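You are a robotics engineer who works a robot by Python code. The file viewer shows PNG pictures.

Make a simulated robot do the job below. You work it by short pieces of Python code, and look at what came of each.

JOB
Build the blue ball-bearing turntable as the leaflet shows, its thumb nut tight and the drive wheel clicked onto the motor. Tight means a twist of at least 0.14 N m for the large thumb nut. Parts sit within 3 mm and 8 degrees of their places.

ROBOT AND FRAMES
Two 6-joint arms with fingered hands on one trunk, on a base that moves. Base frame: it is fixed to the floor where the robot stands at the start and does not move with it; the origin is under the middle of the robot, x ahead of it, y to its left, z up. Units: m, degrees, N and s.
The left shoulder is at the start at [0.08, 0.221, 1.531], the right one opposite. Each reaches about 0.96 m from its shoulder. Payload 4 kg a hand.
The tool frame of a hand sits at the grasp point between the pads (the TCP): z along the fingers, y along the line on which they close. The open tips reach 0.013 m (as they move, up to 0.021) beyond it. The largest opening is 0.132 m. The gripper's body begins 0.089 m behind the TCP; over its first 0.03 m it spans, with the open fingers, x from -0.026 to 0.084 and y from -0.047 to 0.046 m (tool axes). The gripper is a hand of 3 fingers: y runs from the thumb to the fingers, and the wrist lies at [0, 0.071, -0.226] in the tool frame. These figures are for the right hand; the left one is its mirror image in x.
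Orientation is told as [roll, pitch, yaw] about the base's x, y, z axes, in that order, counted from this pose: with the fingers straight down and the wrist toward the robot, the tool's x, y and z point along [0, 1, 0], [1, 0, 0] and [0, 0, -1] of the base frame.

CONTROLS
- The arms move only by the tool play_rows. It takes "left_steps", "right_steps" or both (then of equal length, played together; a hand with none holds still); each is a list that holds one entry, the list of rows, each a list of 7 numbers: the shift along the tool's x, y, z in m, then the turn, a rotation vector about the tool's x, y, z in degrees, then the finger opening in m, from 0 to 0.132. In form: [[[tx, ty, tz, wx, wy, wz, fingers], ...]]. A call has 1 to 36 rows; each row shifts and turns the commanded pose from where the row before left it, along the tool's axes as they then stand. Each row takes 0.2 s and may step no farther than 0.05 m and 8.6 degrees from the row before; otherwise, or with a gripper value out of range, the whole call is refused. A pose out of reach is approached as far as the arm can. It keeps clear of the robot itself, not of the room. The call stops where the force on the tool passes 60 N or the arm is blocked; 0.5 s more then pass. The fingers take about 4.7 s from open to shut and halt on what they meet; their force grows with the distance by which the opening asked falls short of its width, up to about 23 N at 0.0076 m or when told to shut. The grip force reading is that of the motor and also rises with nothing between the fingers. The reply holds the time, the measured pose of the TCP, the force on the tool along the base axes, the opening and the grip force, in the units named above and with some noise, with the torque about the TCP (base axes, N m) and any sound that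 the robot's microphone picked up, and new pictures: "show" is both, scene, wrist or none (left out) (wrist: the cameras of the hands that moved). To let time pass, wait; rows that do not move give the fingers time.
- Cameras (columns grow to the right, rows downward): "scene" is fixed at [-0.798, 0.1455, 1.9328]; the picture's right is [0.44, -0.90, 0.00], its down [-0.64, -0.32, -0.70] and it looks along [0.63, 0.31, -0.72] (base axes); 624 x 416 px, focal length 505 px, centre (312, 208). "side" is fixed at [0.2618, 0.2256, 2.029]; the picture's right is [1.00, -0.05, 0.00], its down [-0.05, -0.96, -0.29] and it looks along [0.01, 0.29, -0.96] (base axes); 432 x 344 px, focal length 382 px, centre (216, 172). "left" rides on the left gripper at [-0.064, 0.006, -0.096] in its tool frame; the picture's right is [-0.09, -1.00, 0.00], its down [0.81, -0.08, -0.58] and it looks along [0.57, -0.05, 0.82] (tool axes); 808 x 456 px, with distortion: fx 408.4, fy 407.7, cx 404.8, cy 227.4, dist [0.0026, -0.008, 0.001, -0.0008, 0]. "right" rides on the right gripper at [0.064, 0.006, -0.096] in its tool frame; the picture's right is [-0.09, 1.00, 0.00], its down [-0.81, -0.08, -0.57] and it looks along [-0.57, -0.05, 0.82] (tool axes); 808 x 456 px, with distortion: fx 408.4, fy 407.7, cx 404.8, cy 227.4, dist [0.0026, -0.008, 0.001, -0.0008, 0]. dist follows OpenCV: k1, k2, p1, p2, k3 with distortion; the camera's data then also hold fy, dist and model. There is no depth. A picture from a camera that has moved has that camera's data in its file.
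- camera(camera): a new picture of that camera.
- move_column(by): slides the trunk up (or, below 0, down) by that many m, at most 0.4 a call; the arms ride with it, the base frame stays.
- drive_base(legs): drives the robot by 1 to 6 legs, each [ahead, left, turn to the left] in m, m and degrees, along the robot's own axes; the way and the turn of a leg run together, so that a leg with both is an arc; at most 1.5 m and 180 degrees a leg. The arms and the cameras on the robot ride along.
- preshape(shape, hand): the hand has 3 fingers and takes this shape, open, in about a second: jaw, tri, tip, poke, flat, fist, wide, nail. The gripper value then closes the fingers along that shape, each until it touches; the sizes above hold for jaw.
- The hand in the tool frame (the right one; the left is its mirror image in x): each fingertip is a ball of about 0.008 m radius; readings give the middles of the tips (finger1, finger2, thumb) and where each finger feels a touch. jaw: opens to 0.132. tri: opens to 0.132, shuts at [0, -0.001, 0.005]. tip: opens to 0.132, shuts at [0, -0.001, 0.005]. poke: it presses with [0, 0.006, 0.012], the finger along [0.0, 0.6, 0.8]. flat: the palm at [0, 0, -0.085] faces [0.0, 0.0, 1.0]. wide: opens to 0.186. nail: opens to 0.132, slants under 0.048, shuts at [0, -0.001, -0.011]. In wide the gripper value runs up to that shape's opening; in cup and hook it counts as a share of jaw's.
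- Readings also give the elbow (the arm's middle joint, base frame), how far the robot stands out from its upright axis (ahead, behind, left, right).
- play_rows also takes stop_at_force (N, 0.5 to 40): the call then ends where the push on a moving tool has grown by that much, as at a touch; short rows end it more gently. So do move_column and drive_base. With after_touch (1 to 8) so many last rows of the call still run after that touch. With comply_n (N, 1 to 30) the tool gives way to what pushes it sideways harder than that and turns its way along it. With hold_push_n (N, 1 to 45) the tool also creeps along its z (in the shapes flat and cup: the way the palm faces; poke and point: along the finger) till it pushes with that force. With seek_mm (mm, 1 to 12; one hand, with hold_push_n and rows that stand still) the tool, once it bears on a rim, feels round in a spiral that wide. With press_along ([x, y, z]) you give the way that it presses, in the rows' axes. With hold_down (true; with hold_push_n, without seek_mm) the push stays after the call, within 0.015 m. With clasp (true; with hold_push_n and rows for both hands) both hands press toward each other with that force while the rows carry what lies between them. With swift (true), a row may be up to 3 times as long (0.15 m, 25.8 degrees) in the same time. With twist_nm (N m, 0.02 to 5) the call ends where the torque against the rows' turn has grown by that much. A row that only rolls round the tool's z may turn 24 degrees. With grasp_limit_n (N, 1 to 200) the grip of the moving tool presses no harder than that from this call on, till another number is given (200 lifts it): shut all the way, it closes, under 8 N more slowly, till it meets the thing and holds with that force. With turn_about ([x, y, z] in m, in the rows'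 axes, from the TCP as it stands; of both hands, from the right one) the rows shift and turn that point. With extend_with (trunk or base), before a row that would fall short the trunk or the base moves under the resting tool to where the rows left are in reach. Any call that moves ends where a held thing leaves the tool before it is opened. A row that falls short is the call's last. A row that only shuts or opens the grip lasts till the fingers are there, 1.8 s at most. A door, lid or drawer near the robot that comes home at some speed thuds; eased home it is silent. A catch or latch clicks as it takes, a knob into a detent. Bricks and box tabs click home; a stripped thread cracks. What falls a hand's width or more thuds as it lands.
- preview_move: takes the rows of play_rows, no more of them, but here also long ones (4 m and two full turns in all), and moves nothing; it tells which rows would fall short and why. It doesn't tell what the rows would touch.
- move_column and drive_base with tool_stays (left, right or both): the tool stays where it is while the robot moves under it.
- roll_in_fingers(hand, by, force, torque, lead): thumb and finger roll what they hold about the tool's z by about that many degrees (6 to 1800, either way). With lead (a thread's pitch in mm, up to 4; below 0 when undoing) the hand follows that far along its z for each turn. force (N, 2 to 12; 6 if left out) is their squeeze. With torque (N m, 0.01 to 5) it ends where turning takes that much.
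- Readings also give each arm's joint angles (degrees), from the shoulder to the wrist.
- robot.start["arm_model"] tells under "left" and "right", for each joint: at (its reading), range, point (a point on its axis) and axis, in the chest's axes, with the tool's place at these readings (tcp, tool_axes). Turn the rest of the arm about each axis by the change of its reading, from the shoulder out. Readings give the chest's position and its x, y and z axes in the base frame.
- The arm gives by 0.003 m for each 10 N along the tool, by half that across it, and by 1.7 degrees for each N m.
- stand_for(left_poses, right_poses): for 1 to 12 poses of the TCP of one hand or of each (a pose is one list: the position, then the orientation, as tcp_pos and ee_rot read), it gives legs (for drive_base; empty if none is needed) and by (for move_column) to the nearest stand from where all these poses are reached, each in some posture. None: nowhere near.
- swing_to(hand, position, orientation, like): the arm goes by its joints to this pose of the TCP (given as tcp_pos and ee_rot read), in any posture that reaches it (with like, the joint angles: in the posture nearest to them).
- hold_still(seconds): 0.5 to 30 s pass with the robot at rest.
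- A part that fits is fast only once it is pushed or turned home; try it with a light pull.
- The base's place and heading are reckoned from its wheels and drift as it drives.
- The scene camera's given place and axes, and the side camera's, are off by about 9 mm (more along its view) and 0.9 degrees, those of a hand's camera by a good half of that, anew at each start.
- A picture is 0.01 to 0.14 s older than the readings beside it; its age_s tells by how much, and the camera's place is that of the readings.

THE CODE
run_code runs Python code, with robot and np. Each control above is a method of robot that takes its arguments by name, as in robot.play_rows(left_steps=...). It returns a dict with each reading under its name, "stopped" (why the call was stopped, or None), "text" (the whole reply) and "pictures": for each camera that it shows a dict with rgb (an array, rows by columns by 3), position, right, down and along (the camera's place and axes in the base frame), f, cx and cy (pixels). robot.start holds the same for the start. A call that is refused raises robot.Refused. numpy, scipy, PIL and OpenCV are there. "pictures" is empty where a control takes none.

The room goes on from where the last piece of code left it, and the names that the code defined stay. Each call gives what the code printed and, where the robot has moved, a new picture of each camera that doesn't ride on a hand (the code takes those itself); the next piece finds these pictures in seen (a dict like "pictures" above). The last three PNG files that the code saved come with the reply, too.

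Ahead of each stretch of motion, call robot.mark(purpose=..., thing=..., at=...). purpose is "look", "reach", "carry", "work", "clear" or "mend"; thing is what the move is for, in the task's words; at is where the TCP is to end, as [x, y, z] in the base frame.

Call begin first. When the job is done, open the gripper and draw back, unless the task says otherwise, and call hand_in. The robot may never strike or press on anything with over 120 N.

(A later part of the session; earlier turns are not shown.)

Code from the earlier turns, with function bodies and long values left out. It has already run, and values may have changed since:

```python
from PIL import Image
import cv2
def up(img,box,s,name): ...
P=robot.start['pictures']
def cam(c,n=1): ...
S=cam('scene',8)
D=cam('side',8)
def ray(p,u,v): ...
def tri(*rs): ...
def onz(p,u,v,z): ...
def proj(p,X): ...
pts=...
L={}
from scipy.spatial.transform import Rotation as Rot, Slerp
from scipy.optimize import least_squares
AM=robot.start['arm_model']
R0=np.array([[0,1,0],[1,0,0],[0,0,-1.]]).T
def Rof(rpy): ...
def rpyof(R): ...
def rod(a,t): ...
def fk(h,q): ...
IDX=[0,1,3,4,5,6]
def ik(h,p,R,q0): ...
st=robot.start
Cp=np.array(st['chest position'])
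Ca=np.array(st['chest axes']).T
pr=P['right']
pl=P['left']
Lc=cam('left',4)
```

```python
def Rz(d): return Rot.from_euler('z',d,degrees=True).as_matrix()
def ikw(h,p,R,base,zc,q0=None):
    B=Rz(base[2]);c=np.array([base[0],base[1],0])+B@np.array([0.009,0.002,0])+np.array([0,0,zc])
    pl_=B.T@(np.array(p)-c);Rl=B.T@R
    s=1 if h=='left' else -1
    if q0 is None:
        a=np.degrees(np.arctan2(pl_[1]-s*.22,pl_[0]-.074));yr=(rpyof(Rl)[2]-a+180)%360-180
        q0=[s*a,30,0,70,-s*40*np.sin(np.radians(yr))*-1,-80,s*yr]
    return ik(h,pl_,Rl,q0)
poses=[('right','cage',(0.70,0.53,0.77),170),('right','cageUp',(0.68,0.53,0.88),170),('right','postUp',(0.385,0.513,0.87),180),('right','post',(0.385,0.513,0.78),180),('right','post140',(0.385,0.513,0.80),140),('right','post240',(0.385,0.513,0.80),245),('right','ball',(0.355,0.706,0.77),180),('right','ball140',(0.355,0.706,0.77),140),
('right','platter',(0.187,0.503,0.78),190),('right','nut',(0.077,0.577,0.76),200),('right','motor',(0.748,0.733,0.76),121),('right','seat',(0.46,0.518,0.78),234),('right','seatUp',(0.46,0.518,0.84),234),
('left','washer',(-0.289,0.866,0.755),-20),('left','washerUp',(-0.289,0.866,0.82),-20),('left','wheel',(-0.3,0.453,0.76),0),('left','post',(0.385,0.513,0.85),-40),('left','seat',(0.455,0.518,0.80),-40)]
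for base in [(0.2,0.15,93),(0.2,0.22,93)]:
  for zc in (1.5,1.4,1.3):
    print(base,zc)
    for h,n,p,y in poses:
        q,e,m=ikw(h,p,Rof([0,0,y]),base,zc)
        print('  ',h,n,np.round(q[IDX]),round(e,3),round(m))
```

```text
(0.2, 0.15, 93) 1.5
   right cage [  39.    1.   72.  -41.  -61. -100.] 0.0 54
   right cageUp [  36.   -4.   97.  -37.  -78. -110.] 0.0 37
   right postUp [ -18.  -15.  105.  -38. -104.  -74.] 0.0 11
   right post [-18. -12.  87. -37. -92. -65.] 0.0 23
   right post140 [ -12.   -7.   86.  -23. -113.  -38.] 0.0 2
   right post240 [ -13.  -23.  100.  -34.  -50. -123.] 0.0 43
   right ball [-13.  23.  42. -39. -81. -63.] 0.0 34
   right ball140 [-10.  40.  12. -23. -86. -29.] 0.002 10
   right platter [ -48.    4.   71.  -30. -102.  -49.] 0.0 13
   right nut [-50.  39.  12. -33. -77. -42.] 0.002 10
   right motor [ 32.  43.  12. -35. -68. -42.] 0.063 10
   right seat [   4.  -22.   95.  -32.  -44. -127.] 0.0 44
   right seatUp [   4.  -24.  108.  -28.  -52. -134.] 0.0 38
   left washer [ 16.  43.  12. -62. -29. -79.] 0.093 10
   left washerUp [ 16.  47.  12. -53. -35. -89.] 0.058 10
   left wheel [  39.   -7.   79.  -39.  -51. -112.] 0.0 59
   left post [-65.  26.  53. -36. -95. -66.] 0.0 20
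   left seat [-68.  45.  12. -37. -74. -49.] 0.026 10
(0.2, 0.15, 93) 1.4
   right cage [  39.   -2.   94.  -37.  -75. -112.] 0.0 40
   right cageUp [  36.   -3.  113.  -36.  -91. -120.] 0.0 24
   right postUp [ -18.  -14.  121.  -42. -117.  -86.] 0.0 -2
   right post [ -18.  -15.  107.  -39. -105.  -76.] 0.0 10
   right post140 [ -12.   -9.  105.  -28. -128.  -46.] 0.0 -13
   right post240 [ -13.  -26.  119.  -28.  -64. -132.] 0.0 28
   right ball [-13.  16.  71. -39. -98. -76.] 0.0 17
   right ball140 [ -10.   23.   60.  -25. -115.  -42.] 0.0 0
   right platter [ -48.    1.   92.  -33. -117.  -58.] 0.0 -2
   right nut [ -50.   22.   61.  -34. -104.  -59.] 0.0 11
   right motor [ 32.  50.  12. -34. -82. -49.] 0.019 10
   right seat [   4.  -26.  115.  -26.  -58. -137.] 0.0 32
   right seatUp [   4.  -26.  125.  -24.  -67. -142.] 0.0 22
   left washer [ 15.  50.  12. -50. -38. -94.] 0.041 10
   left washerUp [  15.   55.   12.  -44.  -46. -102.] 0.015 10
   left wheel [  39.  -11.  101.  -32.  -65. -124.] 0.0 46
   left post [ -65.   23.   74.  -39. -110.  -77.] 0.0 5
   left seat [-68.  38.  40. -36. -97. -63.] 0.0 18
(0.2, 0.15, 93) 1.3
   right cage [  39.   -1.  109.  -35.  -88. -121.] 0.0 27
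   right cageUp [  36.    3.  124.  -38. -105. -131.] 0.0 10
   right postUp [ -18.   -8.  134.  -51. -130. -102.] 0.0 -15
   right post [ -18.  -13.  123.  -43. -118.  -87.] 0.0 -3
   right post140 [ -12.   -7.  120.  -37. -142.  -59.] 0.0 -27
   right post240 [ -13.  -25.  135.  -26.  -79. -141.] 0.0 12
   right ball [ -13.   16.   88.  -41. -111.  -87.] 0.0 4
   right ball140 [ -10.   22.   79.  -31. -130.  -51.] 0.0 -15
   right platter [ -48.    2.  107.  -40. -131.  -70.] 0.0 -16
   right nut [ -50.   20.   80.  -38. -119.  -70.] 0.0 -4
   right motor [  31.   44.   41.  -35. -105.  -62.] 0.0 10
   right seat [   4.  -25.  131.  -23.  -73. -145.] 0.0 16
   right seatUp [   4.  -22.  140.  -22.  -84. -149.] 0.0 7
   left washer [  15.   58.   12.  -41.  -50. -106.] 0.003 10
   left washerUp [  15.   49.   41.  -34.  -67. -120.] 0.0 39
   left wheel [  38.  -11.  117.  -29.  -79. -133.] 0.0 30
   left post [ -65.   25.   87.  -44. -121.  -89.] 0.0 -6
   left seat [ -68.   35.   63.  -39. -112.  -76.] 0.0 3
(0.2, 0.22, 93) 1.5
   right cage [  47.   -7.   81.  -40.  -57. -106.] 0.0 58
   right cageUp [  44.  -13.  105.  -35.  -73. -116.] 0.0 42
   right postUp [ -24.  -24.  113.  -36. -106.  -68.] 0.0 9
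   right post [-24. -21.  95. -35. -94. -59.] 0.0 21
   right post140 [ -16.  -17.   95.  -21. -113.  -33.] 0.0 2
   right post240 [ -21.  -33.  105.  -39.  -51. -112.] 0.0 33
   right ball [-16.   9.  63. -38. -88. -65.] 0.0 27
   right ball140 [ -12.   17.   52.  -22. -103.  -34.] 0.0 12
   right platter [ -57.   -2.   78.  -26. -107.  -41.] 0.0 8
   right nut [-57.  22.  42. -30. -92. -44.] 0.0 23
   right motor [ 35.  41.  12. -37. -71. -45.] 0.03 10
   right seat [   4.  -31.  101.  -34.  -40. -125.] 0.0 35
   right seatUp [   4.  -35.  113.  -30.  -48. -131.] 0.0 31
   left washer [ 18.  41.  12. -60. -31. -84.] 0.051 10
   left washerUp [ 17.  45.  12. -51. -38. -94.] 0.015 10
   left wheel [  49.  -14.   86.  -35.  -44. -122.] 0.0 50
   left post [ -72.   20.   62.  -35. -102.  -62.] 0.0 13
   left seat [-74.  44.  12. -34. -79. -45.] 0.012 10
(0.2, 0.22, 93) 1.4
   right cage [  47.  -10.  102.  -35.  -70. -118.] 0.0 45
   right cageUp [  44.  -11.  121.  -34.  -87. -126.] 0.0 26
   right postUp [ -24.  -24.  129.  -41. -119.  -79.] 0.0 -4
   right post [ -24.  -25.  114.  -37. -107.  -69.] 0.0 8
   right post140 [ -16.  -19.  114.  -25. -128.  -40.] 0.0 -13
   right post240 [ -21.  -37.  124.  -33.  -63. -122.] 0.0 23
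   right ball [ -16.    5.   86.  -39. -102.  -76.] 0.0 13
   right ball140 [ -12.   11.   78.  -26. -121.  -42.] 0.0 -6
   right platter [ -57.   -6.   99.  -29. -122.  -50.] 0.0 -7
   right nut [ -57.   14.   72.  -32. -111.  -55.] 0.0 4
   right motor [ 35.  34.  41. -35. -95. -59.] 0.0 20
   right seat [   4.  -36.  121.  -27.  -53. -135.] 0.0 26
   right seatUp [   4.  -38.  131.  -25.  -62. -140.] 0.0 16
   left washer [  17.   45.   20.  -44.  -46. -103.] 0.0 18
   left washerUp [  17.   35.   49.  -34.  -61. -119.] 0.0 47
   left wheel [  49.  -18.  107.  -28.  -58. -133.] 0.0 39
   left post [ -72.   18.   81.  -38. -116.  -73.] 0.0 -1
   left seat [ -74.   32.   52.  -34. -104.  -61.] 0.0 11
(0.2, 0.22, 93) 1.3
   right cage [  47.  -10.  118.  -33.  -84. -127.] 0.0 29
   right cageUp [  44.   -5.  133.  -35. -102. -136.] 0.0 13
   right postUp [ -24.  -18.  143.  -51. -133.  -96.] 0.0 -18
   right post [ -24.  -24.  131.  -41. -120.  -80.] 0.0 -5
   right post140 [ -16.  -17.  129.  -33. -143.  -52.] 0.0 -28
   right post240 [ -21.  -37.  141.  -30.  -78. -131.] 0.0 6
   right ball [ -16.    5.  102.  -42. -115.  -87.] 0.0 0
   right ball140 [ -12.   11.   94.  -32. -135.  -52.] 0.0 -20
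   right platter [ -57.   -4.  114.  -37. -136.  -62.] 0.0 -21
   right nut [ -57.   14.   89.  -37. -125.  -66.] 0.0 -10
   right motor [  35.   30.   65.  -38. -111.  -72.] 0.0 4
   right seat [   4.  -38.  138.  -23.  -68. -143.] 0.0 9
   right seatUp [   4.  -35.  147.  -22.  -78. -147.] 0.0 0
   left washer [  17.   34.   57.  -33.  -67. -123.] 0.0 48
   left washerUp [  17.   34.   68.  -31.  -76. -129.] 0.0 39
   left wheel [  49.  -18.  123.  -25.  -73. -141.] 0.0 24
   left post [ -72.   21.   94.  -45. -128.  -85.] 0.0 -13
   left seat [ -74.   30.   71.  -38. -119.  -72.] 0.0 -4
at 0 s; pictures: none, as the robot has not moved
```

```python
ST=dict(robot.start)
def upd(r):
    for k,v in r.items():
        if k not in('pictures',): ST[k]=v
    return r
def pose(h): return np.array(ST[h+'_tcp_pos'],float),Rof(ST[h+'_ee_rot'])
def brief(h):
    t=ST['text']
    extra=[l for l in t.split('\n') if not any(l.startswith(s) for s in('left_','right_','time','trunk travel','robot x','stands out','chest'))]
    print(f"t={ST['time']} {h}: p={ST[h+'_tcp_pos']} r={ST[h+'_ee_rot']} F={ST[h+'_force']} T={ST[h+'_ft_torque']} w={ST[h+'_gripper_width']} g={ST[h+'_grasp_force']} stop={ST['stopped']}",extra)
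def mkpath(h,wps,v=0.04,w=7.5,n=None,blend=0.25,g0=None):
    """wps: list of (pos,R,grip[,slow]); returns poses along a rounded, eased path"""
    p0,Rr=pose(h)
    if g0 is None: g0=GR[h]
    Ps=[p0];Rs=[Rr];Gs=[g0];T=[0]
    for wp in wps:
        p=np.array(wp[0],float);R=Rs[-1] if wp[1] is None else wp[1];g=Gs[-1] if wp[2] is None else wp[2]
        vv=wp[3] if len(wp)>3 else v
        d=max(np.linalg.norm(p-Ps[-1])/vv,np.degrees(Rot.from_matrix(R@Rs[-1].T).magnitude())/w,1e-3)
        Ps.append(p);Rs.append(R);Gs.append(g);T.append(T[-1]+d)
    T=np.array(T);Ps=np.array(Ps);sl=Slerp(T,Rot.from_matrix(Rs))
    if n is None: n=int(np.ceil(T[-1]+(1.4 if T[-1]>1.5 else 0.5)))
    wt=np.ones(n)
    if n>=4: wt[0]=wt[-1]=0.45;wt[1]=wt[-2]=0.85
    s=np.cumsum(wt)/wt.sum()*T[-1];s[-1]=T[-1]
    lin=lambda t:np.array([np.interp(t,T,Ps[:,i]) for i in range(3)])
    out=[]
    for t in s:
        p=lin(t)
        for k in range(1,len(T)-1):
            b=min(T[k]-T[k-1],T[k+1]-T[k])*min(0.5,2*blend)
            if abs(t-T[k])<b:
                u=(t-T[k]+b)/(2*b);p=(1-u)**2*lin(T[k]-b)+2*u*(1-u)*Ps[k]+u*u*lin(T[k]+b)
        k=min(np.searchsorted(T,t-1e-9),len(T)-1)
        out.append((p,sl([min(t,T[-1])]).as_matrix()[0],Gs[k]))
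    return out
def torows(h,path):
    p,R=pose(h);rows=[]
    for q,Q,g in path:
        rows.append([float(x) for x in list(R.T@(q-p))+list(np.degrees(Rot.from_matrix(R.T@Q).as_rotvec()))+[g]]);p,R=q,Q
    return rows
GR={'left':0.132,'right':0.132}
def check(h,path):
    Cp=np.array(ST['chest position']);Ca=np.array(ST['chest axes']).T
    q=np.array(ST[h+'_joint angles'],float);worst=(999,None);em=0
    for p,R,g in path:
        q,e,m=ik(h,Ca.T@(p-Cp),Ca.T@R,q);em=max(em,e)
        if m<worst[0]: worst=(m,np.round(q))
    print(h,'rows',len(path),'min margin',round(worst[0],1),worst[1],'err',round(em,4),'end',np.round(q))
    return worst[0],em
def go(h,wps,v=0.04,w=7.5,n=None,blend=0.25,dry=False,**kw):
    path=mkpath(h,wps,v,w,n,blend);m,e=check(h,path);rows=torows(h,path)
    if dry or m<1 or e>0.002:
        print('NOT RUN' if not dry else 'dry',robot.preview_move(**{h+'_steps':[rows[:36]]})['text'])
        if dry: return
        raise RuntimeError('reach')
    for i in range(0,len(rows),36):
        r=upd(robot.play_rows(**{h+'_steps':[rows[i:i+36]]},**kw))
        if r['stopped']: break
    GR[h]=rows[-1][6];brief(h);return r
Bs=np.array([0.2,0.215,0]);BR=Rz(93)
def Rx(d): return Rot.from_euler('x',d,degrees=True).as_matrix()
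def Ry(d): return Rot.from_euler('y',d,degrees=True).as_matrix()
pR=BR.T@(np.array([0.54,0.55,1.0])-Bs);RR=BR.T@Rz(3)@Rx(22)@Rof([0,0,180])
pL=BR.T@(np.array([-0.1,0.53,0.95])-Bs);RL=BR.T@Rof([0,0,0])
print(pR,rpyof(RR),pL,rpyof(RL))
pa=mkpath('right',[(pR,RR,None)],n=16);pb=mkpath('left',[(pL,RL,None)],n=16)
check('right',pa);check('left',pb)
print(robot.preview_move(left_steps=[torows('left',pb)],right_steps=[torows('right',pa)])['text'])
```

```text
[ 0.3167 -0.3571  1.    ] [-22.   0.  90.] [0.3303 0.2831 0.95  ] [  0.   0. -93.]
right rows 16 min margin -23.1 [ -25.   15.    0.   89.  -16. -138.  -13.] err 0.0 end [  23.  -34.    0.  132.  -32.  -65. -100.]
left rows 16 min margin -0.9 [   1.   17.    0.   85.  -18. -116.  -39.] err 0.0 end [ -2. -21.   0. 119. -40. -95. -96.]
left hand would fall short: row 6 (row 6: joint 5 at its end (1 is at the shoulder); short by 0.019 m and 4.0 degrees; another posture of the arm reaches the last pose; with extend_with the robot looks for a place from which the rows are in reach)
right hand would fall short: row 1, 2, 3, 4, 5, 6, 7, 8, 9, 10, 11, 12, 13, 14, 15, 16 (row 1: joint 5 at its end (1 is at the shoulder); short by 0.015 m and 3.0 degrees; no clear posture reaches the last pose from here; it does with the base -0.071 m ahead and 0.071 to the left; it does with the tool turned by [-14.0, 0.0, -6.0] degrees about the base axes; with extend_with the robot looks for a place from which the rows are in reach)
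left fingertips at the last pose, as now bent (base frame): [[0.312, 0.209, 0.947], [0.336, 0.208, 0.947], [0.331, 0.357, 0.948]]
right fingertips at the last pose, as now bent (base frame): [[0.306, -0.285, 0.991], [0.329, -0.285, 1.0], [0.317, -0.434, 0.996]]
at 0 s; pictures: scene, side
```

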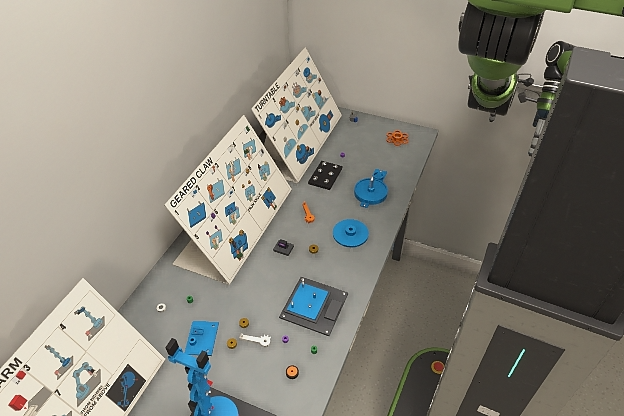

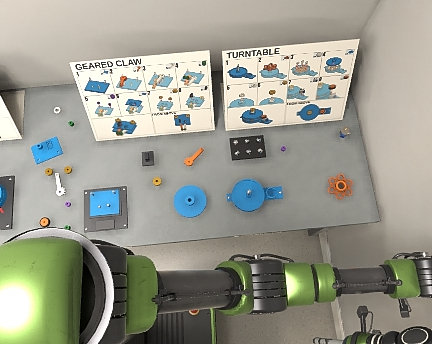

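```python
def test(h,p,R,base,zc):
    B=Rz(base[2]);pl_=B.T@(np.array(p)-np.array([base[0],base[1],0]))+np.array([-0.002,-0.003,1.5307-zc]);Rl=B.T@R
    r=robot.stand_for(**{h+'_poses':[[float(x) for x in list(pl_)+list(rpyof(Rl))]]})
    q,e,m=ikw(h,p,R,base,zc)
    return r.get('legs'),r.get('by'),np.round(q[IDX]),round(m)
for base in [(0.2,0.215,93),(0.18,0.18,93)]:
    print(base)
    for h,n,p,y in poses:
        zc=1.37 if (h=='left' or n in('motor','seat','seatUp')) else 1.53
        if h=='left' and n=='post': y=-70
        print(h,n,test(h,p,Rof([0,0,y]),base,zc))
    for p,t in [((0.54,0.58,0.98),22),((0.56,0.60,0.98),22),((0.6,0.56,0.96),25)]:
        print(p,test('right',p,Rz(3)@Rx(t)@Rof([0,0,180]),base,1.53))
```

```text
(0.2, 0.215, 93)
right cage ([], -0.1, array([  46.,   -4.,   73.,  -43.,  -53., -102.]), 61)
right cageUp ([], 0.0, array([  43.,  -12.,  100.,  -37.,  -70., -113.]), 45)
right postUp ([], 0.0, array([ -24.,  -23.,  107.,  -36., -102.,  -65.]), 13)
right post ([], 0.0, array([-24., -18.,  87., -35., -90., -57.]), 25)
right post140 ([], 0.0, array([ -16.,  -14.,   88.,  -21., -108.,  -32.]), 7)
right post240 ([], 0.0, array([ -21.,  -30.,   98.,  -41.,  -47., -109.]), 36)
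right ball ([], -0.2, array([-15.,  13.,  52., -38., -82., -60.]), 33)
right ball140 ([[0.075, 0.075, 0.0]], -0.1, array([-12.,  22.,  38., -22., -94., -30.]), 21)
right platter ([[0.075, 0.075, 0.0]], 0.0, array([ -56.,   -0.,   70.,  -25., -102.,  -39.]), 13)
right nut ([[0.075, 0.075, 0.0]], -0.1, array([-56.,  34.,  15., -30., -78., -36.]), 13)
right motor ([[0.15, -0.075, 0.0]], 0.0, array([  35.,   33.,   48.,  -36., -100.,  -63.]), 15)
right seat ([], 0.0, array([   4.,  -36.,  126.,  -26.,  -58., -138.]), 21)
right seatUp ([], 0.0, array([   4.,  -37.,  136.,  -24.,  -67., -142.]), 11)
left washer ([[0.075, 0.075, 0.0]], -0.1, array([  17.,   39.,   35.,  -38.,  -54., -112.]), 33)
left washerUp ([[0.075, 0.0, 0.0]], -0.1, array([  17.,   35.,   54.,  -33.,  -65., -122.]), 50)
left wheel ([], 0.0, array([  48.,  -18.,  112.,  -27.,  -63., -135.]), 35)
left post ([], 0.0, array([ -73.,   13.,   93.,  -41., -103., -101.]), 12)
left seat ([[0.0, -0.15, 0.0]], 0.0, array([ -74.,   31.,   58.,  -35., -109.,  -65.]), 6)
(0.54, 0.58, 0.98) ([[-0.075, 0.0, 0.0]], 0.0, array([ 21., -30., 127., -33., -66., -98.]), 20)
(0.56, 0.6, 0.98) ([], -0.1, array([  24.,  -26.,  124.,  -31.,  -65., -102.]), 23)
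(0.6, 0.56, 0.96) ([[0.0, 0.075, 0.0]], 0.0, array([  42.,  -30.,  122.,  -20.,  -51., -116.]), 25)
(0.18, 0.18, 93)
right cage ([], -0.1, array([  45.,    2.,   66.,  -43.,  -53., -100.]), 62)
right cageUp ([], 0.0, array([  42.,   -6.,   94.,  -37.,  -70., -112.]), 45)
right postUp ([], 0.0, array([-16., -19., 104., -38., -98., -72.]), 17)
right post ([], 0.0, array([-16., -15.,  85., -38., -86., -63.]), 29)
right post140 ([], 0.0, array([ -10.,  -10.,   84.,  -24., -107.,  -37.]), 8)
right post240 ([], 0.0, array([ -10.,  -26.,   96.,  -36.,  -43., -121.]), 40)
right ball ([], -0.2, array([-11.,  19.,  43., -40., -77., -61.]), 38)
right ball140 ([[0.15, 0.075, 0.0]], -0.1, array([ -8.,  36.,  12., -24., -82., -28.]), 10)
right platter ([], -0.1, array([-49.,   1.,  70., -29., -99., -45.]), 16)
right nut ([[0.075, 0.075, 0.0]], -0.1, array([-51.,  35.,  12., -33., -75., -39.]), 10)
right motor ([[0.15, 0.0, 0.0]], -0.1, array([ 34.,  48.,  21., -35., -90., -56.]), 19)
right seat ([], 0.0, array([  10.,  -30.,  123.,  -21.,  -58., -146.]), 24)
right seatUp ([], 0.0, array([  10.,  -30.,  133.,  -20.,  -68., -150.]), 14)
left washer ([[0.075, 0.0, 0.0]], -0.2, array([ 14.,  51.,  12., -45., -46., -99.]), 10)
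left washerUp ([[0.15, 0.0, 0.0]], 0.0, array([  14.,   42.,   42.,  -35.,  -63., -116.]), 40)
left wheel ([], 0.0, array([  40.,  -17.,  111.,  -31.,  -68., -127.]), 36)
left post ([], 0.0, array([ -70.,   18.,   86.,  -40.,  -99., -102.]), 16)
left seat ([[0.0, -0.15, 0.0]], 0.0, array([ -71.,   38.,   46.,  -35., -103.,  -64.]), 12)
(0.54, 0.58, 0.98) ([], 0.0, array([  23.,  -23.,  123.,  -32.,  -67., -101.]), 24)
(0.56, 0.6, 0.98) ([], 0.0, array([  26.,  -19.,  120.,  -30.,  -67., -104.]), 27)
(0.6, 0.56, 0.96) ([], 0.0, array([  40.,  -23.,  118.,  -21.,  -54., -115.]), 29)
at 0 s; pictures: scene, side
```

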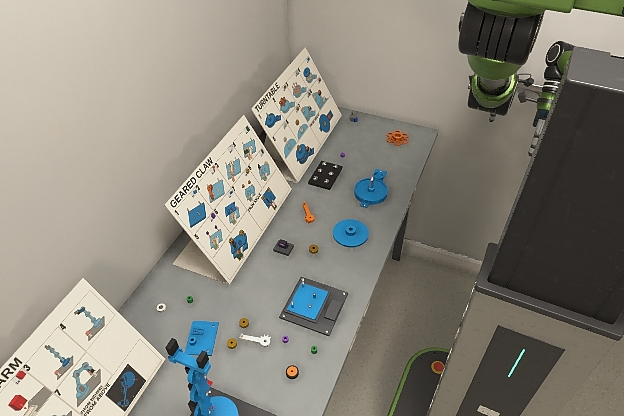

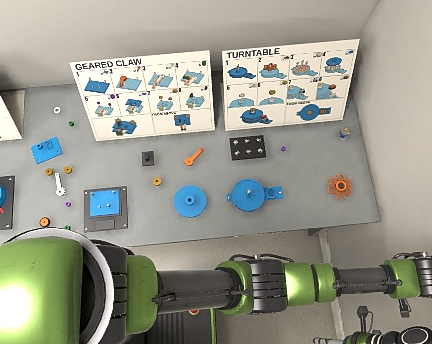

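```python
def jpath(h,p,R,n,qg=None,g=None):
    Cp=np.array(ST['chest position']);Ca=np.array(ST['chest axes']).T
    q0=np.array(ST[h+'_joint angles'],float)
    q1,e,m=ik(h,Ca.T@(p-Cp),Ca.T@R,qg if qg is not None else q0)
    pc,Rc=pose(h);f0=fk(h,q0);dp=pc-(Ca@f0[0]+Cp)
    wt=np.ones(n);wt[0]=wt[-1]=.4;wt[1]=wt[-2]=.8;s=np.cumsum(wt)/wt.sum()
    out=[]
    for t in s:
        a,b,_=fk(h,q0+(q1-q0)*t);out.append((Ca@a+Cp+dp*(1-t),Rot.from_matrix(Ca@b).as_matrix(),GR[h] if g is None else g))
    return out
base=(0.19,0.19,93)
def test2(h,p,R,zc):
    B=Rz(base[2]);pl_=B.T@(np.array(p)-np.array([base[0],base[1],0]))+np.array([-0.002,-0.003,1.5307-zc]);Rl=B.T@R
    q,e,m=ikw(h,p,R,base,zc)
    path=jpath(h,pl_,Rl,16,q)
    return path,round(e,3),round(m),robot.preview_move(**{h+'_steps':[torows(h,path)]})['text'].split('\n')[0][:200]
for h,n,p,y in poses:
    zc=1.34 if (h=='left' or n in('motor','seat','seatUp')) else 1.53
    if h=='left' and n in('post','seat'): y=-70
    print(h,n,test2(h,p,Rof([0,0,y]),zc)[1:])
pa,*o=test2('right',(0.55,0.57,0.98),Rz(3)@Rx(22)@Rof([0,0,180]),1.5307);print(o)
pb,*o=test2('left',(-0.1,0.56,0.96),Rof([0,0,0]),1.5307);print(o)
print(np.array([np.r_[a[0],b[0]] for a,b in zip(pa,pb)]))
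for x,h in((pa,'right'),(pb,'left')):
    r=np.array(torows(h,x));print(np.linalg.norm(r[:,:3],axis=1).max(),np.linalg.norm(r[:,3:6],axis=1).max())
```

```text
right cage (np.float64(0.0), 61, 'every row is in reach')
right cageUp (np.float64(0.0), 44, 'every row is in reach')
right postUp (np.float64(0.0), 15, 'every row is in reach')
right post (np.float64(0.0), 27, 'every row is in reach')
right post140 (np.float64(0.0), 8, 'every row is in reach')
right post240 (np.float64(0.0), 39, 'every row is in reach')
right ball (np.float64(0.0), 36, 'every row is in reach')
right ball140 (np.float64(0.0), 22, 'every row is in reach')
right platter (np.float64(0.0), 15, 'every row is in reach')
right nut (np.float64(0.002), 10, 'every row is in reach')
right motor (np.float64(0.0), 13, 'every row is in reach')
right seat (np.float64(0.0), 18, 'every row is in reach')
right seatUp (np.float64(0.0), 8, 'every row is in reach')
left washer (np.float64(0.0), 32, 'every row is in reach')
left washerUp (np.float64(0.0), 47, 'every row is in reach')
left wheel (np.float64(0.0), 31, 'every row is in reach')
left post (np.float64(0.0), 11, 'left hand would fall short: row 3, 4, 5, 6, 7, 8, 9, 10, 11, 12, 13, 14, 15, 16 (row 3: the arm would meet the other arm; short by 0.053 m and 12.0 degrees; another posture of the arm reaches the last')
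left seat (np.float64(0.0), 20, 'left hand would fall short: row 3, 4, 5, 6, 7, 8, 9, 10, 11, 12, 13, 14, 15, 16 (row 3: the arm would meet the other arm; short by 0.057 m and 12.0 degrees; another posture of the arm reaches the last')
[np.float64(0.0), 23, "right hand would fall short: row 15, 16 (row 15: the arm would meet the robot's body; short by 0.008 m and 1.0 degrees; the last pose is in reach with the trunk moved by -0.1 m; with extend_with the r"]
[np.float64(0.0), 16, 'every row is in reach']
[[ 0.5854  0.0697  0.9819  0.7245  0.2203  0.9956]
 [ 0.603   0.0443  0.9629  0.7127  0.2183  0.9873]
 [ 0.6198  0.0101  0.9435  0.6961  0.2161  0.9777]
 [ 0.6302 -0.0261  0.9287  0.6776  0.2144  0.969 ]
 [ 0.6338 -0.0635  0.9179  0.6572  0.2134  0.9612]
 [ 0.6305 -0.1012  0.9108  0.6351  0.2133  0.9544]
 [ 0.6206 -0.1385  0.9069  0.6115  0.2141  0.9487]
 [ 0.6044 -0.1749  0.9058  0.5866  0.216   0.9441]
 [ 0.5824 -0.2097  0.9073  0.5604  0.2192  0.9409]
 [ 0.5553 -0.2428  0.9112  0.5332  0.2236  0.9392]
 [ 0.5238 -0.274   0.9177  0.5052  0.2293  0.9391]
 [ 0.4886 -0.3031  0.9269  0.4765  0.2364  0.9408]
 [ 0.4504 -0.3302  0.9392  0.4474  0.2447  0.9445]
 [ 0.4098 -0.3552  0.9552  0.418   0.2543  0.9502]
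 [ 0.3759 -0.3737  0.971   0.3945  0.2627  0.9564]
 [ 0.3586 -0.3824  0.98    0.3827  0.2672  0.96  ]]
0.05031930350309912 9.030990747310739
0.03142193714001921 6.909643461268399
at 0 s; pictures: scene, side
```

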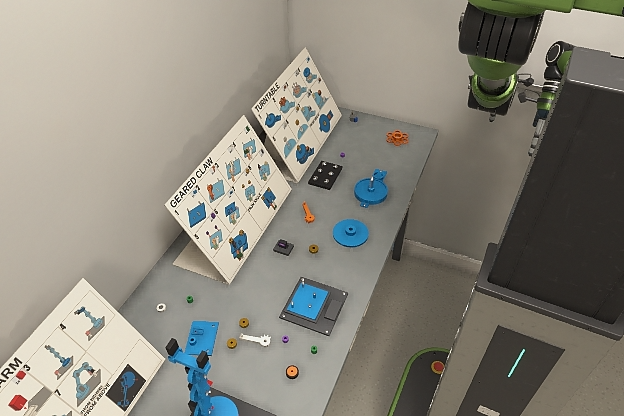

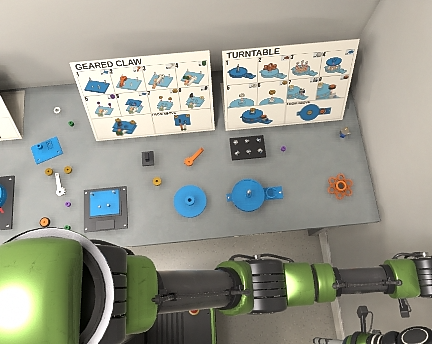

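```python
def relpath(h,p,R,n):
    B=Rz(base[2]);pl_=B.T@(np.array(p)-np.array([base[0],base[1],0]))+np.array([-0.002,-0.003,0]);Rl=B.T@R
    q,e,m=ikw(h,p,R,base,1.5307)
    return jpath(h,pl_,Rl,n,q)
pa=relpath('right',(0.53,0.60,0.98),Rz(3)@Rx(25)@Rof([0,0,180]),18)
pb=relpath('left',(-0.1,0.56,0.96),Rof([0,0,0]),18)
ra,rb=torows('right',pa),torows('left',pb)
t=robot.preview_move(left_steps=[rb],right_steps=[ra])['text'];print(t)
if t.startswith('every row'):
    robot.mark(purpose='reach',thing='orange ball cage (face the table)',at=[0.53,0.60,0.98])
    r=upd(robot.play_rows(left_steps=[rb],right_steps=[ra]));brief('left');brief('right')
    print(pa[-1][0],rpyof(pa[-1][1]),pb[-1][0],rpyof(pb[-1][1]))
    if not r['stopped']:
        r=upd(robot.drive_base(legs=[[0.305,-0.007,93]]));print(r['text'])
```

```text
right hand would fall short: row 18 (row 18: the arm would meet the robot's body; short by 0.016 m and 3.0 degrees; the last pose is in reach with the trunk moved by 0.05 m; with extend_with the robot looks for a place from which the rows are in reach)
left fingertips at the last pose, as now bent (base frame): [[0.364, 0.193, 0.957], [0.388, 0.192, 0.957], [0.384, 0.341, 0.958]]
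right fingertips at the last pose, as now bent (base frame): [[0.38, -0.292, 0.971], [0.402, -0.292, 0.981], [0.39, -0.441, 0.976]]
at 0 s; pictures: scene, side
```

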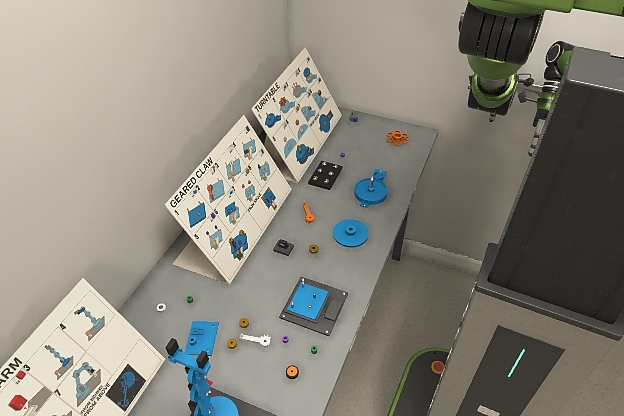

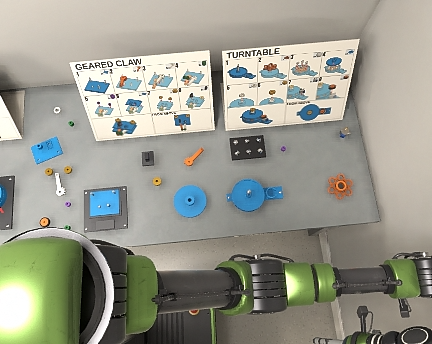

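```python
for p_,t_ in [((0.53,0.60,0.96),22),((0.53,0.61,0.96),20),((0.51,0.61,0.95),20)]:
    pa=relpath('right',p_,Rz(3)@Rx(t_)@Rof([0,0,180]),18)
    ra=torows('right',pa)
    t=robot.preview_move(left_steps=[rb],right_steps=[ra])['text'];print(p_,t[:150])
    if t.startswith('every row'): break
if t.startswith('every row'):
    robot.mark(purpose='reach',thing='orange ball cage (face the table)',at=list(p_))
    r=upd(robot.play_rows(left_steps=[rb],right_steps=[ra]));brief('left');brief('right')
    print(pa[-1][0],rpyof(pa[-1][1]),pb[-1][0],rpyof(pb[-1][1]))
    if not r['stopped']:
        r=upd(robot.drive_base(legs=[[0.305,-0.007,93]]));print(r['text'])
```

```text
(0.53, 0.6, 0.96) every row is in reach
left fingertips at the last pose, as now bent (base frame): [[0.364, 0.193, 0.957], [0.388, 0.192, 0.957], [0.384, 0.341, 0.958]
t=5.0 left: p=[0.38, 0.2666, 0.9625] r=[-0.1, -0.2, -93.1] F=[-1.1, -0.1, 0.3] T=[-0.01, 0.02, -0.01] w=0.1318 g=0.0 stop=None ["left joints allow a turn about the tool's z of: [70.0, -20.0]", "right joints allow a turn about the tool's z of: [80.0, 0.0]"]
t=5.0 right: p=[0.3894, -0.3634, 0.9593] r=[-21.9, -0.2, 89.7] F=[-0.4, -0.6, -1.1] T=[-0.01, 0.0, -0.02] w=0.132 g=0.1 stop=None ["left joints allow a turn about the tool's z of: [70.0, -20.0]", "right joints allow a turn about the tool's z of: [80.0, 0.0]"]
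[ 0.3896 -0.364   0.96  ] [-22.  -0.  90.] [0.3827 0.2672 0.96  ] [  0.  -0. -93.]
time: 9.2
left_tcp_pos: [-0.089, 0.5615, 0.962]
left_ee_rot: [-0.1, -0.1, -0.4]
left_force: [0.0, 0.4, -0.1]
left_ft_torque: [0.03, 0.02, -0.01]
left_gripper_width: 0.1318
left_grasp_force: 0.1
left_shape: jaw
left_fingertips: [[-0.0117, 0.0749, 0.0044], [0.0125, 0.0745, 0.0049], [0.0003, -0.0754, 0.004]]
left_joint angles: [-4.7, -12.9, 0.0, 114.6, -40.6, -100.0, -96.4]
left_elbow: [-0.033, 0.2184, 1.1566]
right_tcp_pos: [0.5398, 0.6025, 0.9589]
right_ee_rot: [-21.9, -0.3, -177.5]
right_force: [0.7, -0.1, -0.1]
right_ft_torque: [-0.02, -0.01, 0.01]
right_gripper_width: 0.132
right_grasp_force: 0.0
right_shape: jaw
right_fingertips: [[0.0112, 0.0735, 0.0046], [-0.0125, 0.0739, 0.0048], [0.0001, -0.0748, 0.0041]]
right_joint angles: [18.0, -22.6, 0.0, 118.7, -34.4, -67.1, -94.4]
right_elbow: [0.3829, 0.1784, 1.1708]
trunk travel left (down, up): [-0.783, 0.057]
robot x, y, heading: [0.1974, 0.1936, 92.9]
stands out: [0.421, 0.29, 0.354, 0.45]
chest position: [0.1945, 0.1976, 1.532]
chest axes: [[-0.0475, 0.9989, -0.0015], [-0.9989, -0.0475, -0.0002], [-0.0003, 0.0015, 1.0]]
cut short: leg 1
at 9 s; pictures: scene, side
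```

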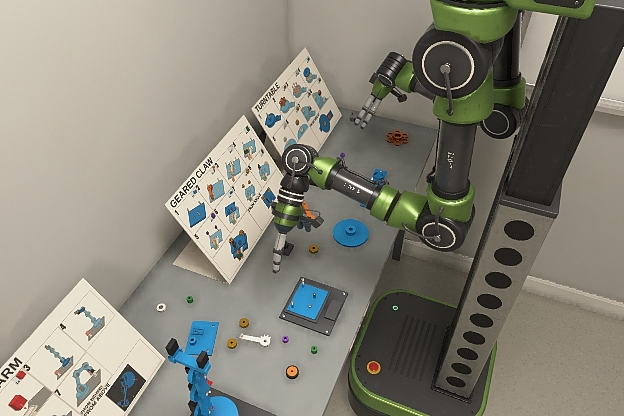

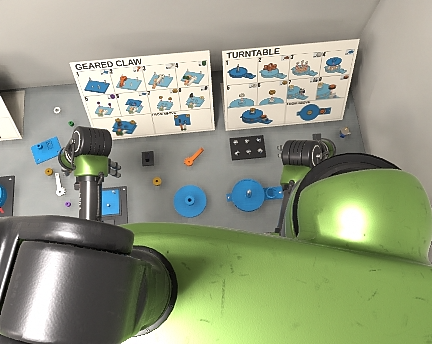

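```python
print(r['stopped'],[k for k in r.keys()])
V={}
def shot(h,name,n=4):
    p=cam(h,n);p['tcp']=pose(h);p['w']=ST[h+'_gripper_width'];p['tips']=np.array(ST[h+'_fingertips']);p['h']=h;V[name]=p
    return p
a=shot('right','r0',8);b=shot('left','l0',8)
print({k:v for k,v in a.items() if k!='rgb'})
up(a['rgb'],(0,0,808,456),2,'a.png')
up(b['rgb'],(0,0,808,456),2,'b.png')
```

```text
None ['stopped', 'text', 'time', 'left_tcp_pos', 'left_ee_rot', 'left_force', 'left_ft_torque', 'left_gripper_width', 'left_grasp_force', 'left_shape', 'left_fingertips', 'left_joint angles', 'left_elbow', 'right_tcp_pos', 'right_ee_rot', 'right_force', 'right_ft_torque', 'right_gripper_width', 'right_grasp_force', 'right_shape', 'right_fingertips', 'right_joint angles', 'right_elbow', 'trunk travel left (down, up)', 'robot x, y, heading', 'stands out', 'chest position', 'chest axes', 'cut short', 'pictures']
{'position': array([0.537 , 0.5065, 1.0249]), 'right': array([-0.9982,  0.0414,  0.0422]), 'down': array([0.058 , 0.5442, 0.837 ]), 'along': array([ 0.0116,  0.838 , -0.5456]), 'f': 408.4, 'cx': 404.8, 'cy': 227.4, 'fy': 407.7, 'dist': array([ 0.0026, -0.008 ,  0.001 , -0.0008,  0.    ]), 'model': 'radial', 'age_s': 0.049, 'tcp': (array([0.5398, 0.6025, 0.9589]), array([[ 0.0385, -0.999 , -0.0211],
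       [-0.927 , -0.0436,  0.3724],
       [-0.373 ,  0.0052, -0.9278]])), 'w': 0.132, 'tips': array([[ 0.0112,  0.0735,  0.0046],
       [-0.0125,  0.0739,  0.0048],
       [ 0.0001, -0.0748,  0.0041]]), 'h': 'right'}
at 9 s; pictures: a.png, b.png
```

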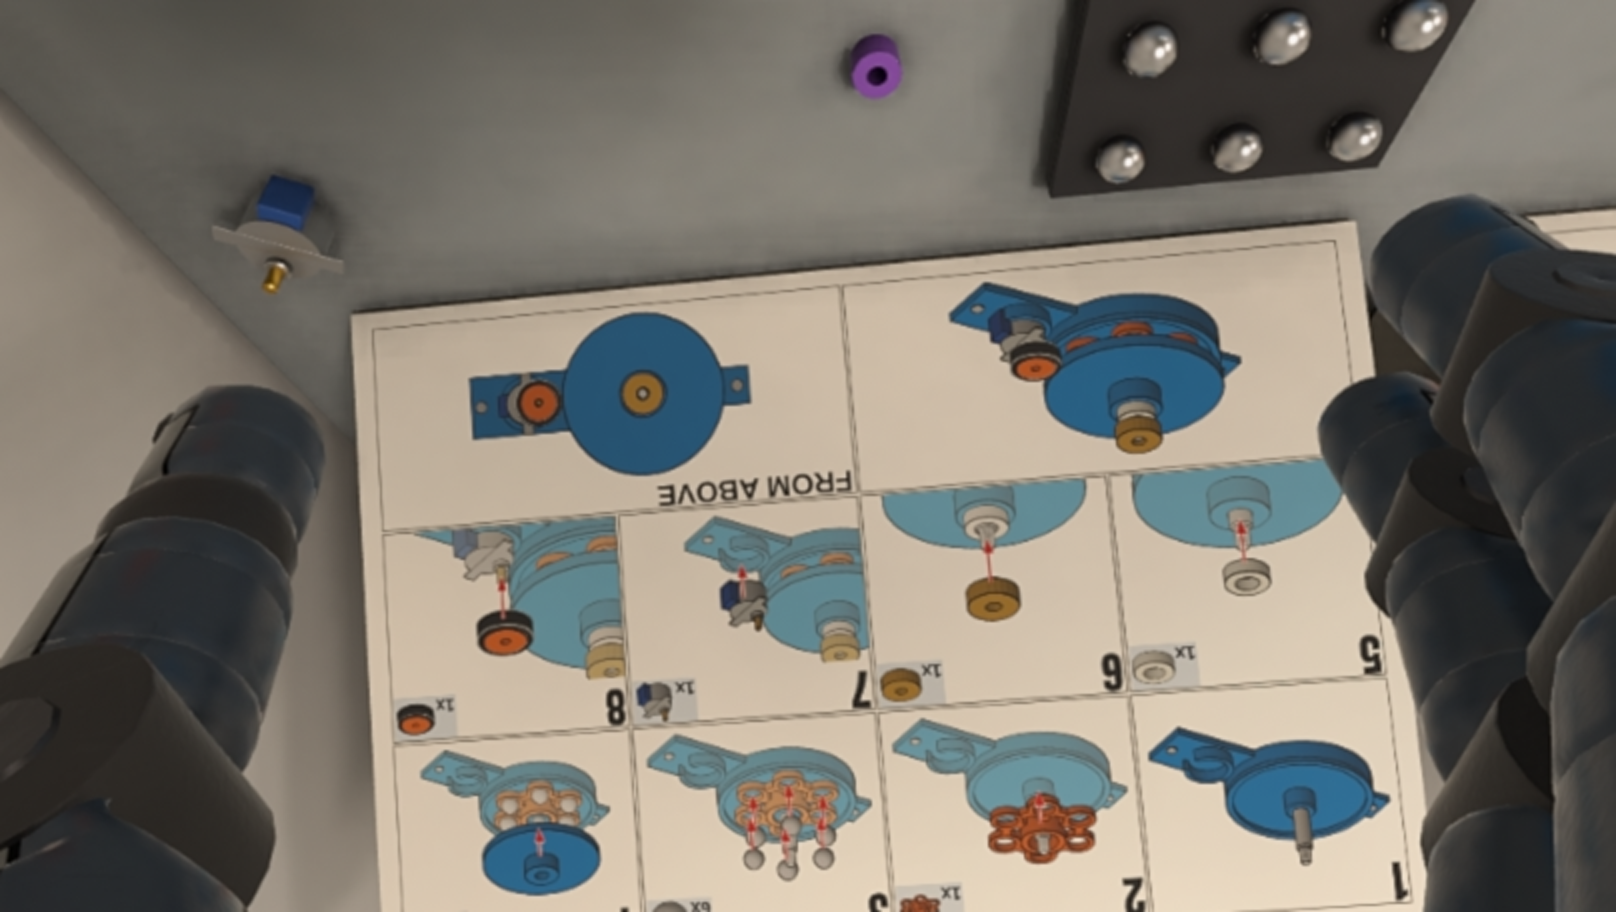

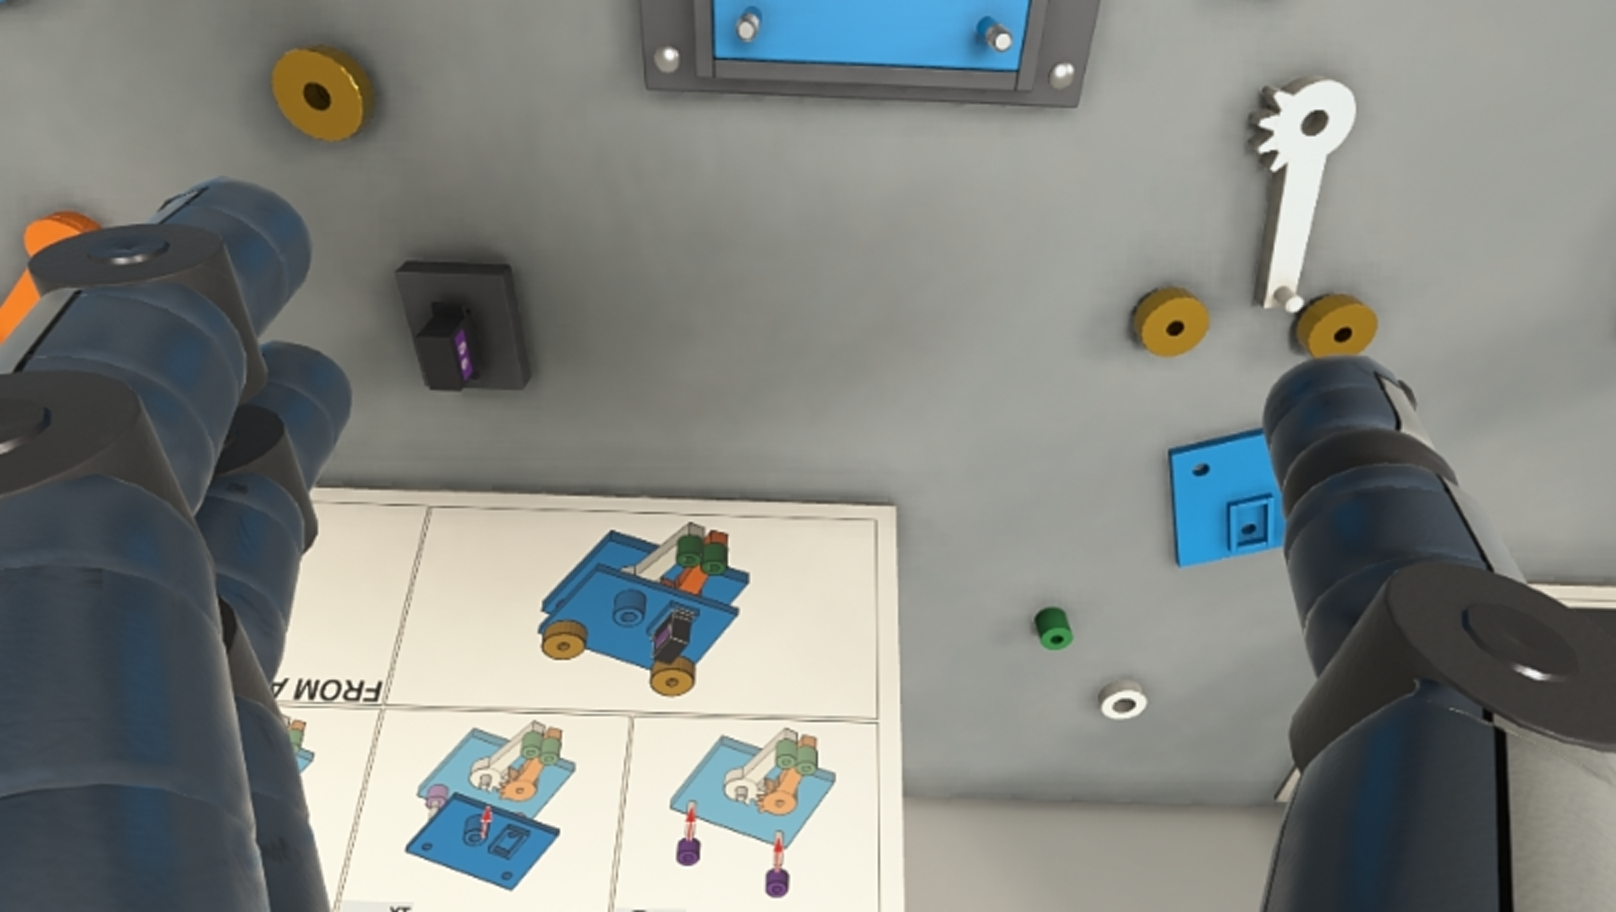

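```python
im=a['rgb'][::-1,::-1].copy()
up(im,(90,0,370,330),4,'a.png');up(im,(360,0,720,390),4,'b.png')
def w2(p,u,v,z): return onz(p,u/2-.25,v/2-.25,z)
for n,(p1,p2) in {'A':((272,90),(364,98)),'Ah':((303,95),(331,97)),'B':((1140,327),(1209,324)),'Bh':((1166,328),(1185,326)),'Ch':((1334,334),(1353,333)),'W':((1101,705),(1147,704)),'Wh':((1113,705),(1135,705))}.items():
    x,y=w2(b,*p1,.758),w2(b,*p2,.758);print(n,(x+y)/2,np.linalg.norm(x-y))
for uv in [(1150,50),(1283,37),(1419,25),(1120,161),(1238,149),(1357,137)]: print(w2(a,*uv,.76))
print(w2(a,1355,222,.748),w2(a,352,314,.748))
def ortho(p,c,z,half=0.06,res=0.0001,grid=0.01):
    n=int(2*half/res);xs=c[0]-half+(np.arange(n)+.5)*res;ys=c[1]+half-(np.arange(n)+.5)*res
    X,Y=np.meshgrid(xs,ys);Pw=np.stack([X.ravel(),Y.ravel(),np.full(X.size,z)],1)-p['position']
    cc=np.stack([Pw@p['right'],Pw@p['down'],Pw@p['along']],1);x=cc[:,0]/cc[:,2];y=cc[:,1]/cc[:,2]
    if 'dist' in p:
        k1,k2,p1,p2,k3=p['dist'];r2=x*x+y*y;f=1+k1*r2+k2*r2*r2
        x,y=x*f+2*p1*x*y+p2*(r2+2*x*x),y*f+p1*(r2+2*y*y)+2*p2*x*y
    u=(x*p['f']+p['cx']).reshape(n,n).astype(np.float32);v=(y*p.get('fy',p['f'])+p['cy']).reshape(n,n).astype(np.float32)
    o=cv2.remap(p['rgb'],u,v,cv2.INTER_CUBIC)
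    if grid:
        for gx in np.arange(np.ceil(xs[0]/grid),xs[-1]/grid):
            i=int((gx*grid-c[0]+half)/res);o[:,i]=o[:,i]*.6+np.array([255,255,0])*.4;cv2.putText(o,f'{gx*grid*1000:.0f}',(i+2,12),0,.4,(255,255,255))
        for gy in np.arange(np.ceil(ys[-1]/grid),ys[0]/grid):
            i=int((c[1]+half-gy*grid)/res);o[i]=o[i]*.6+np.array([255,255,0])*.4;cv2.putText(o,f'{gy*grid*1000:.0f}',(2,i-2),0,.4,(255,255,255))
    return o
def save(im,n): Image.fromarray(im).save(n)
save(ortho(Lc,(0.695,0.535),0.754,0.06,0.00015),'c.png')
```

```text
A [0.0802 0.5711 0.758 ] 0.03104555482177972
Ah [0.0808 0.5718 0.758 ] 0.009496557442881741
B [-0.2433  0.6308  0.758 ] 0.02765009360679825
Bh [-0.2439  0.6314  0.758 ] 0.007533882358896329
Ch [-0.3132  0.6281  0.758 ] 0.0076152355267583224
W [-0.2958  0.8656  0.758 ] 0.026136066266053505
Wh [-0.296   0.8661  0.758 ] 0.012591401731472607
[0.4154 0.6702 0.76  ]
[0.3705 0.6683 0.76  ]
[0.3247 0.6667 0.76  ]
[0.4133 0.7156 0.76  ]
[0.3682 0.7133 0.76  ]
[0.3233 0.7109 0.76  ]
[0.2911 0.7657 0.748 ] [0.7543 0.7857 0.748 ]
at 9 s; pictures: a.png, b.png, c.png
```

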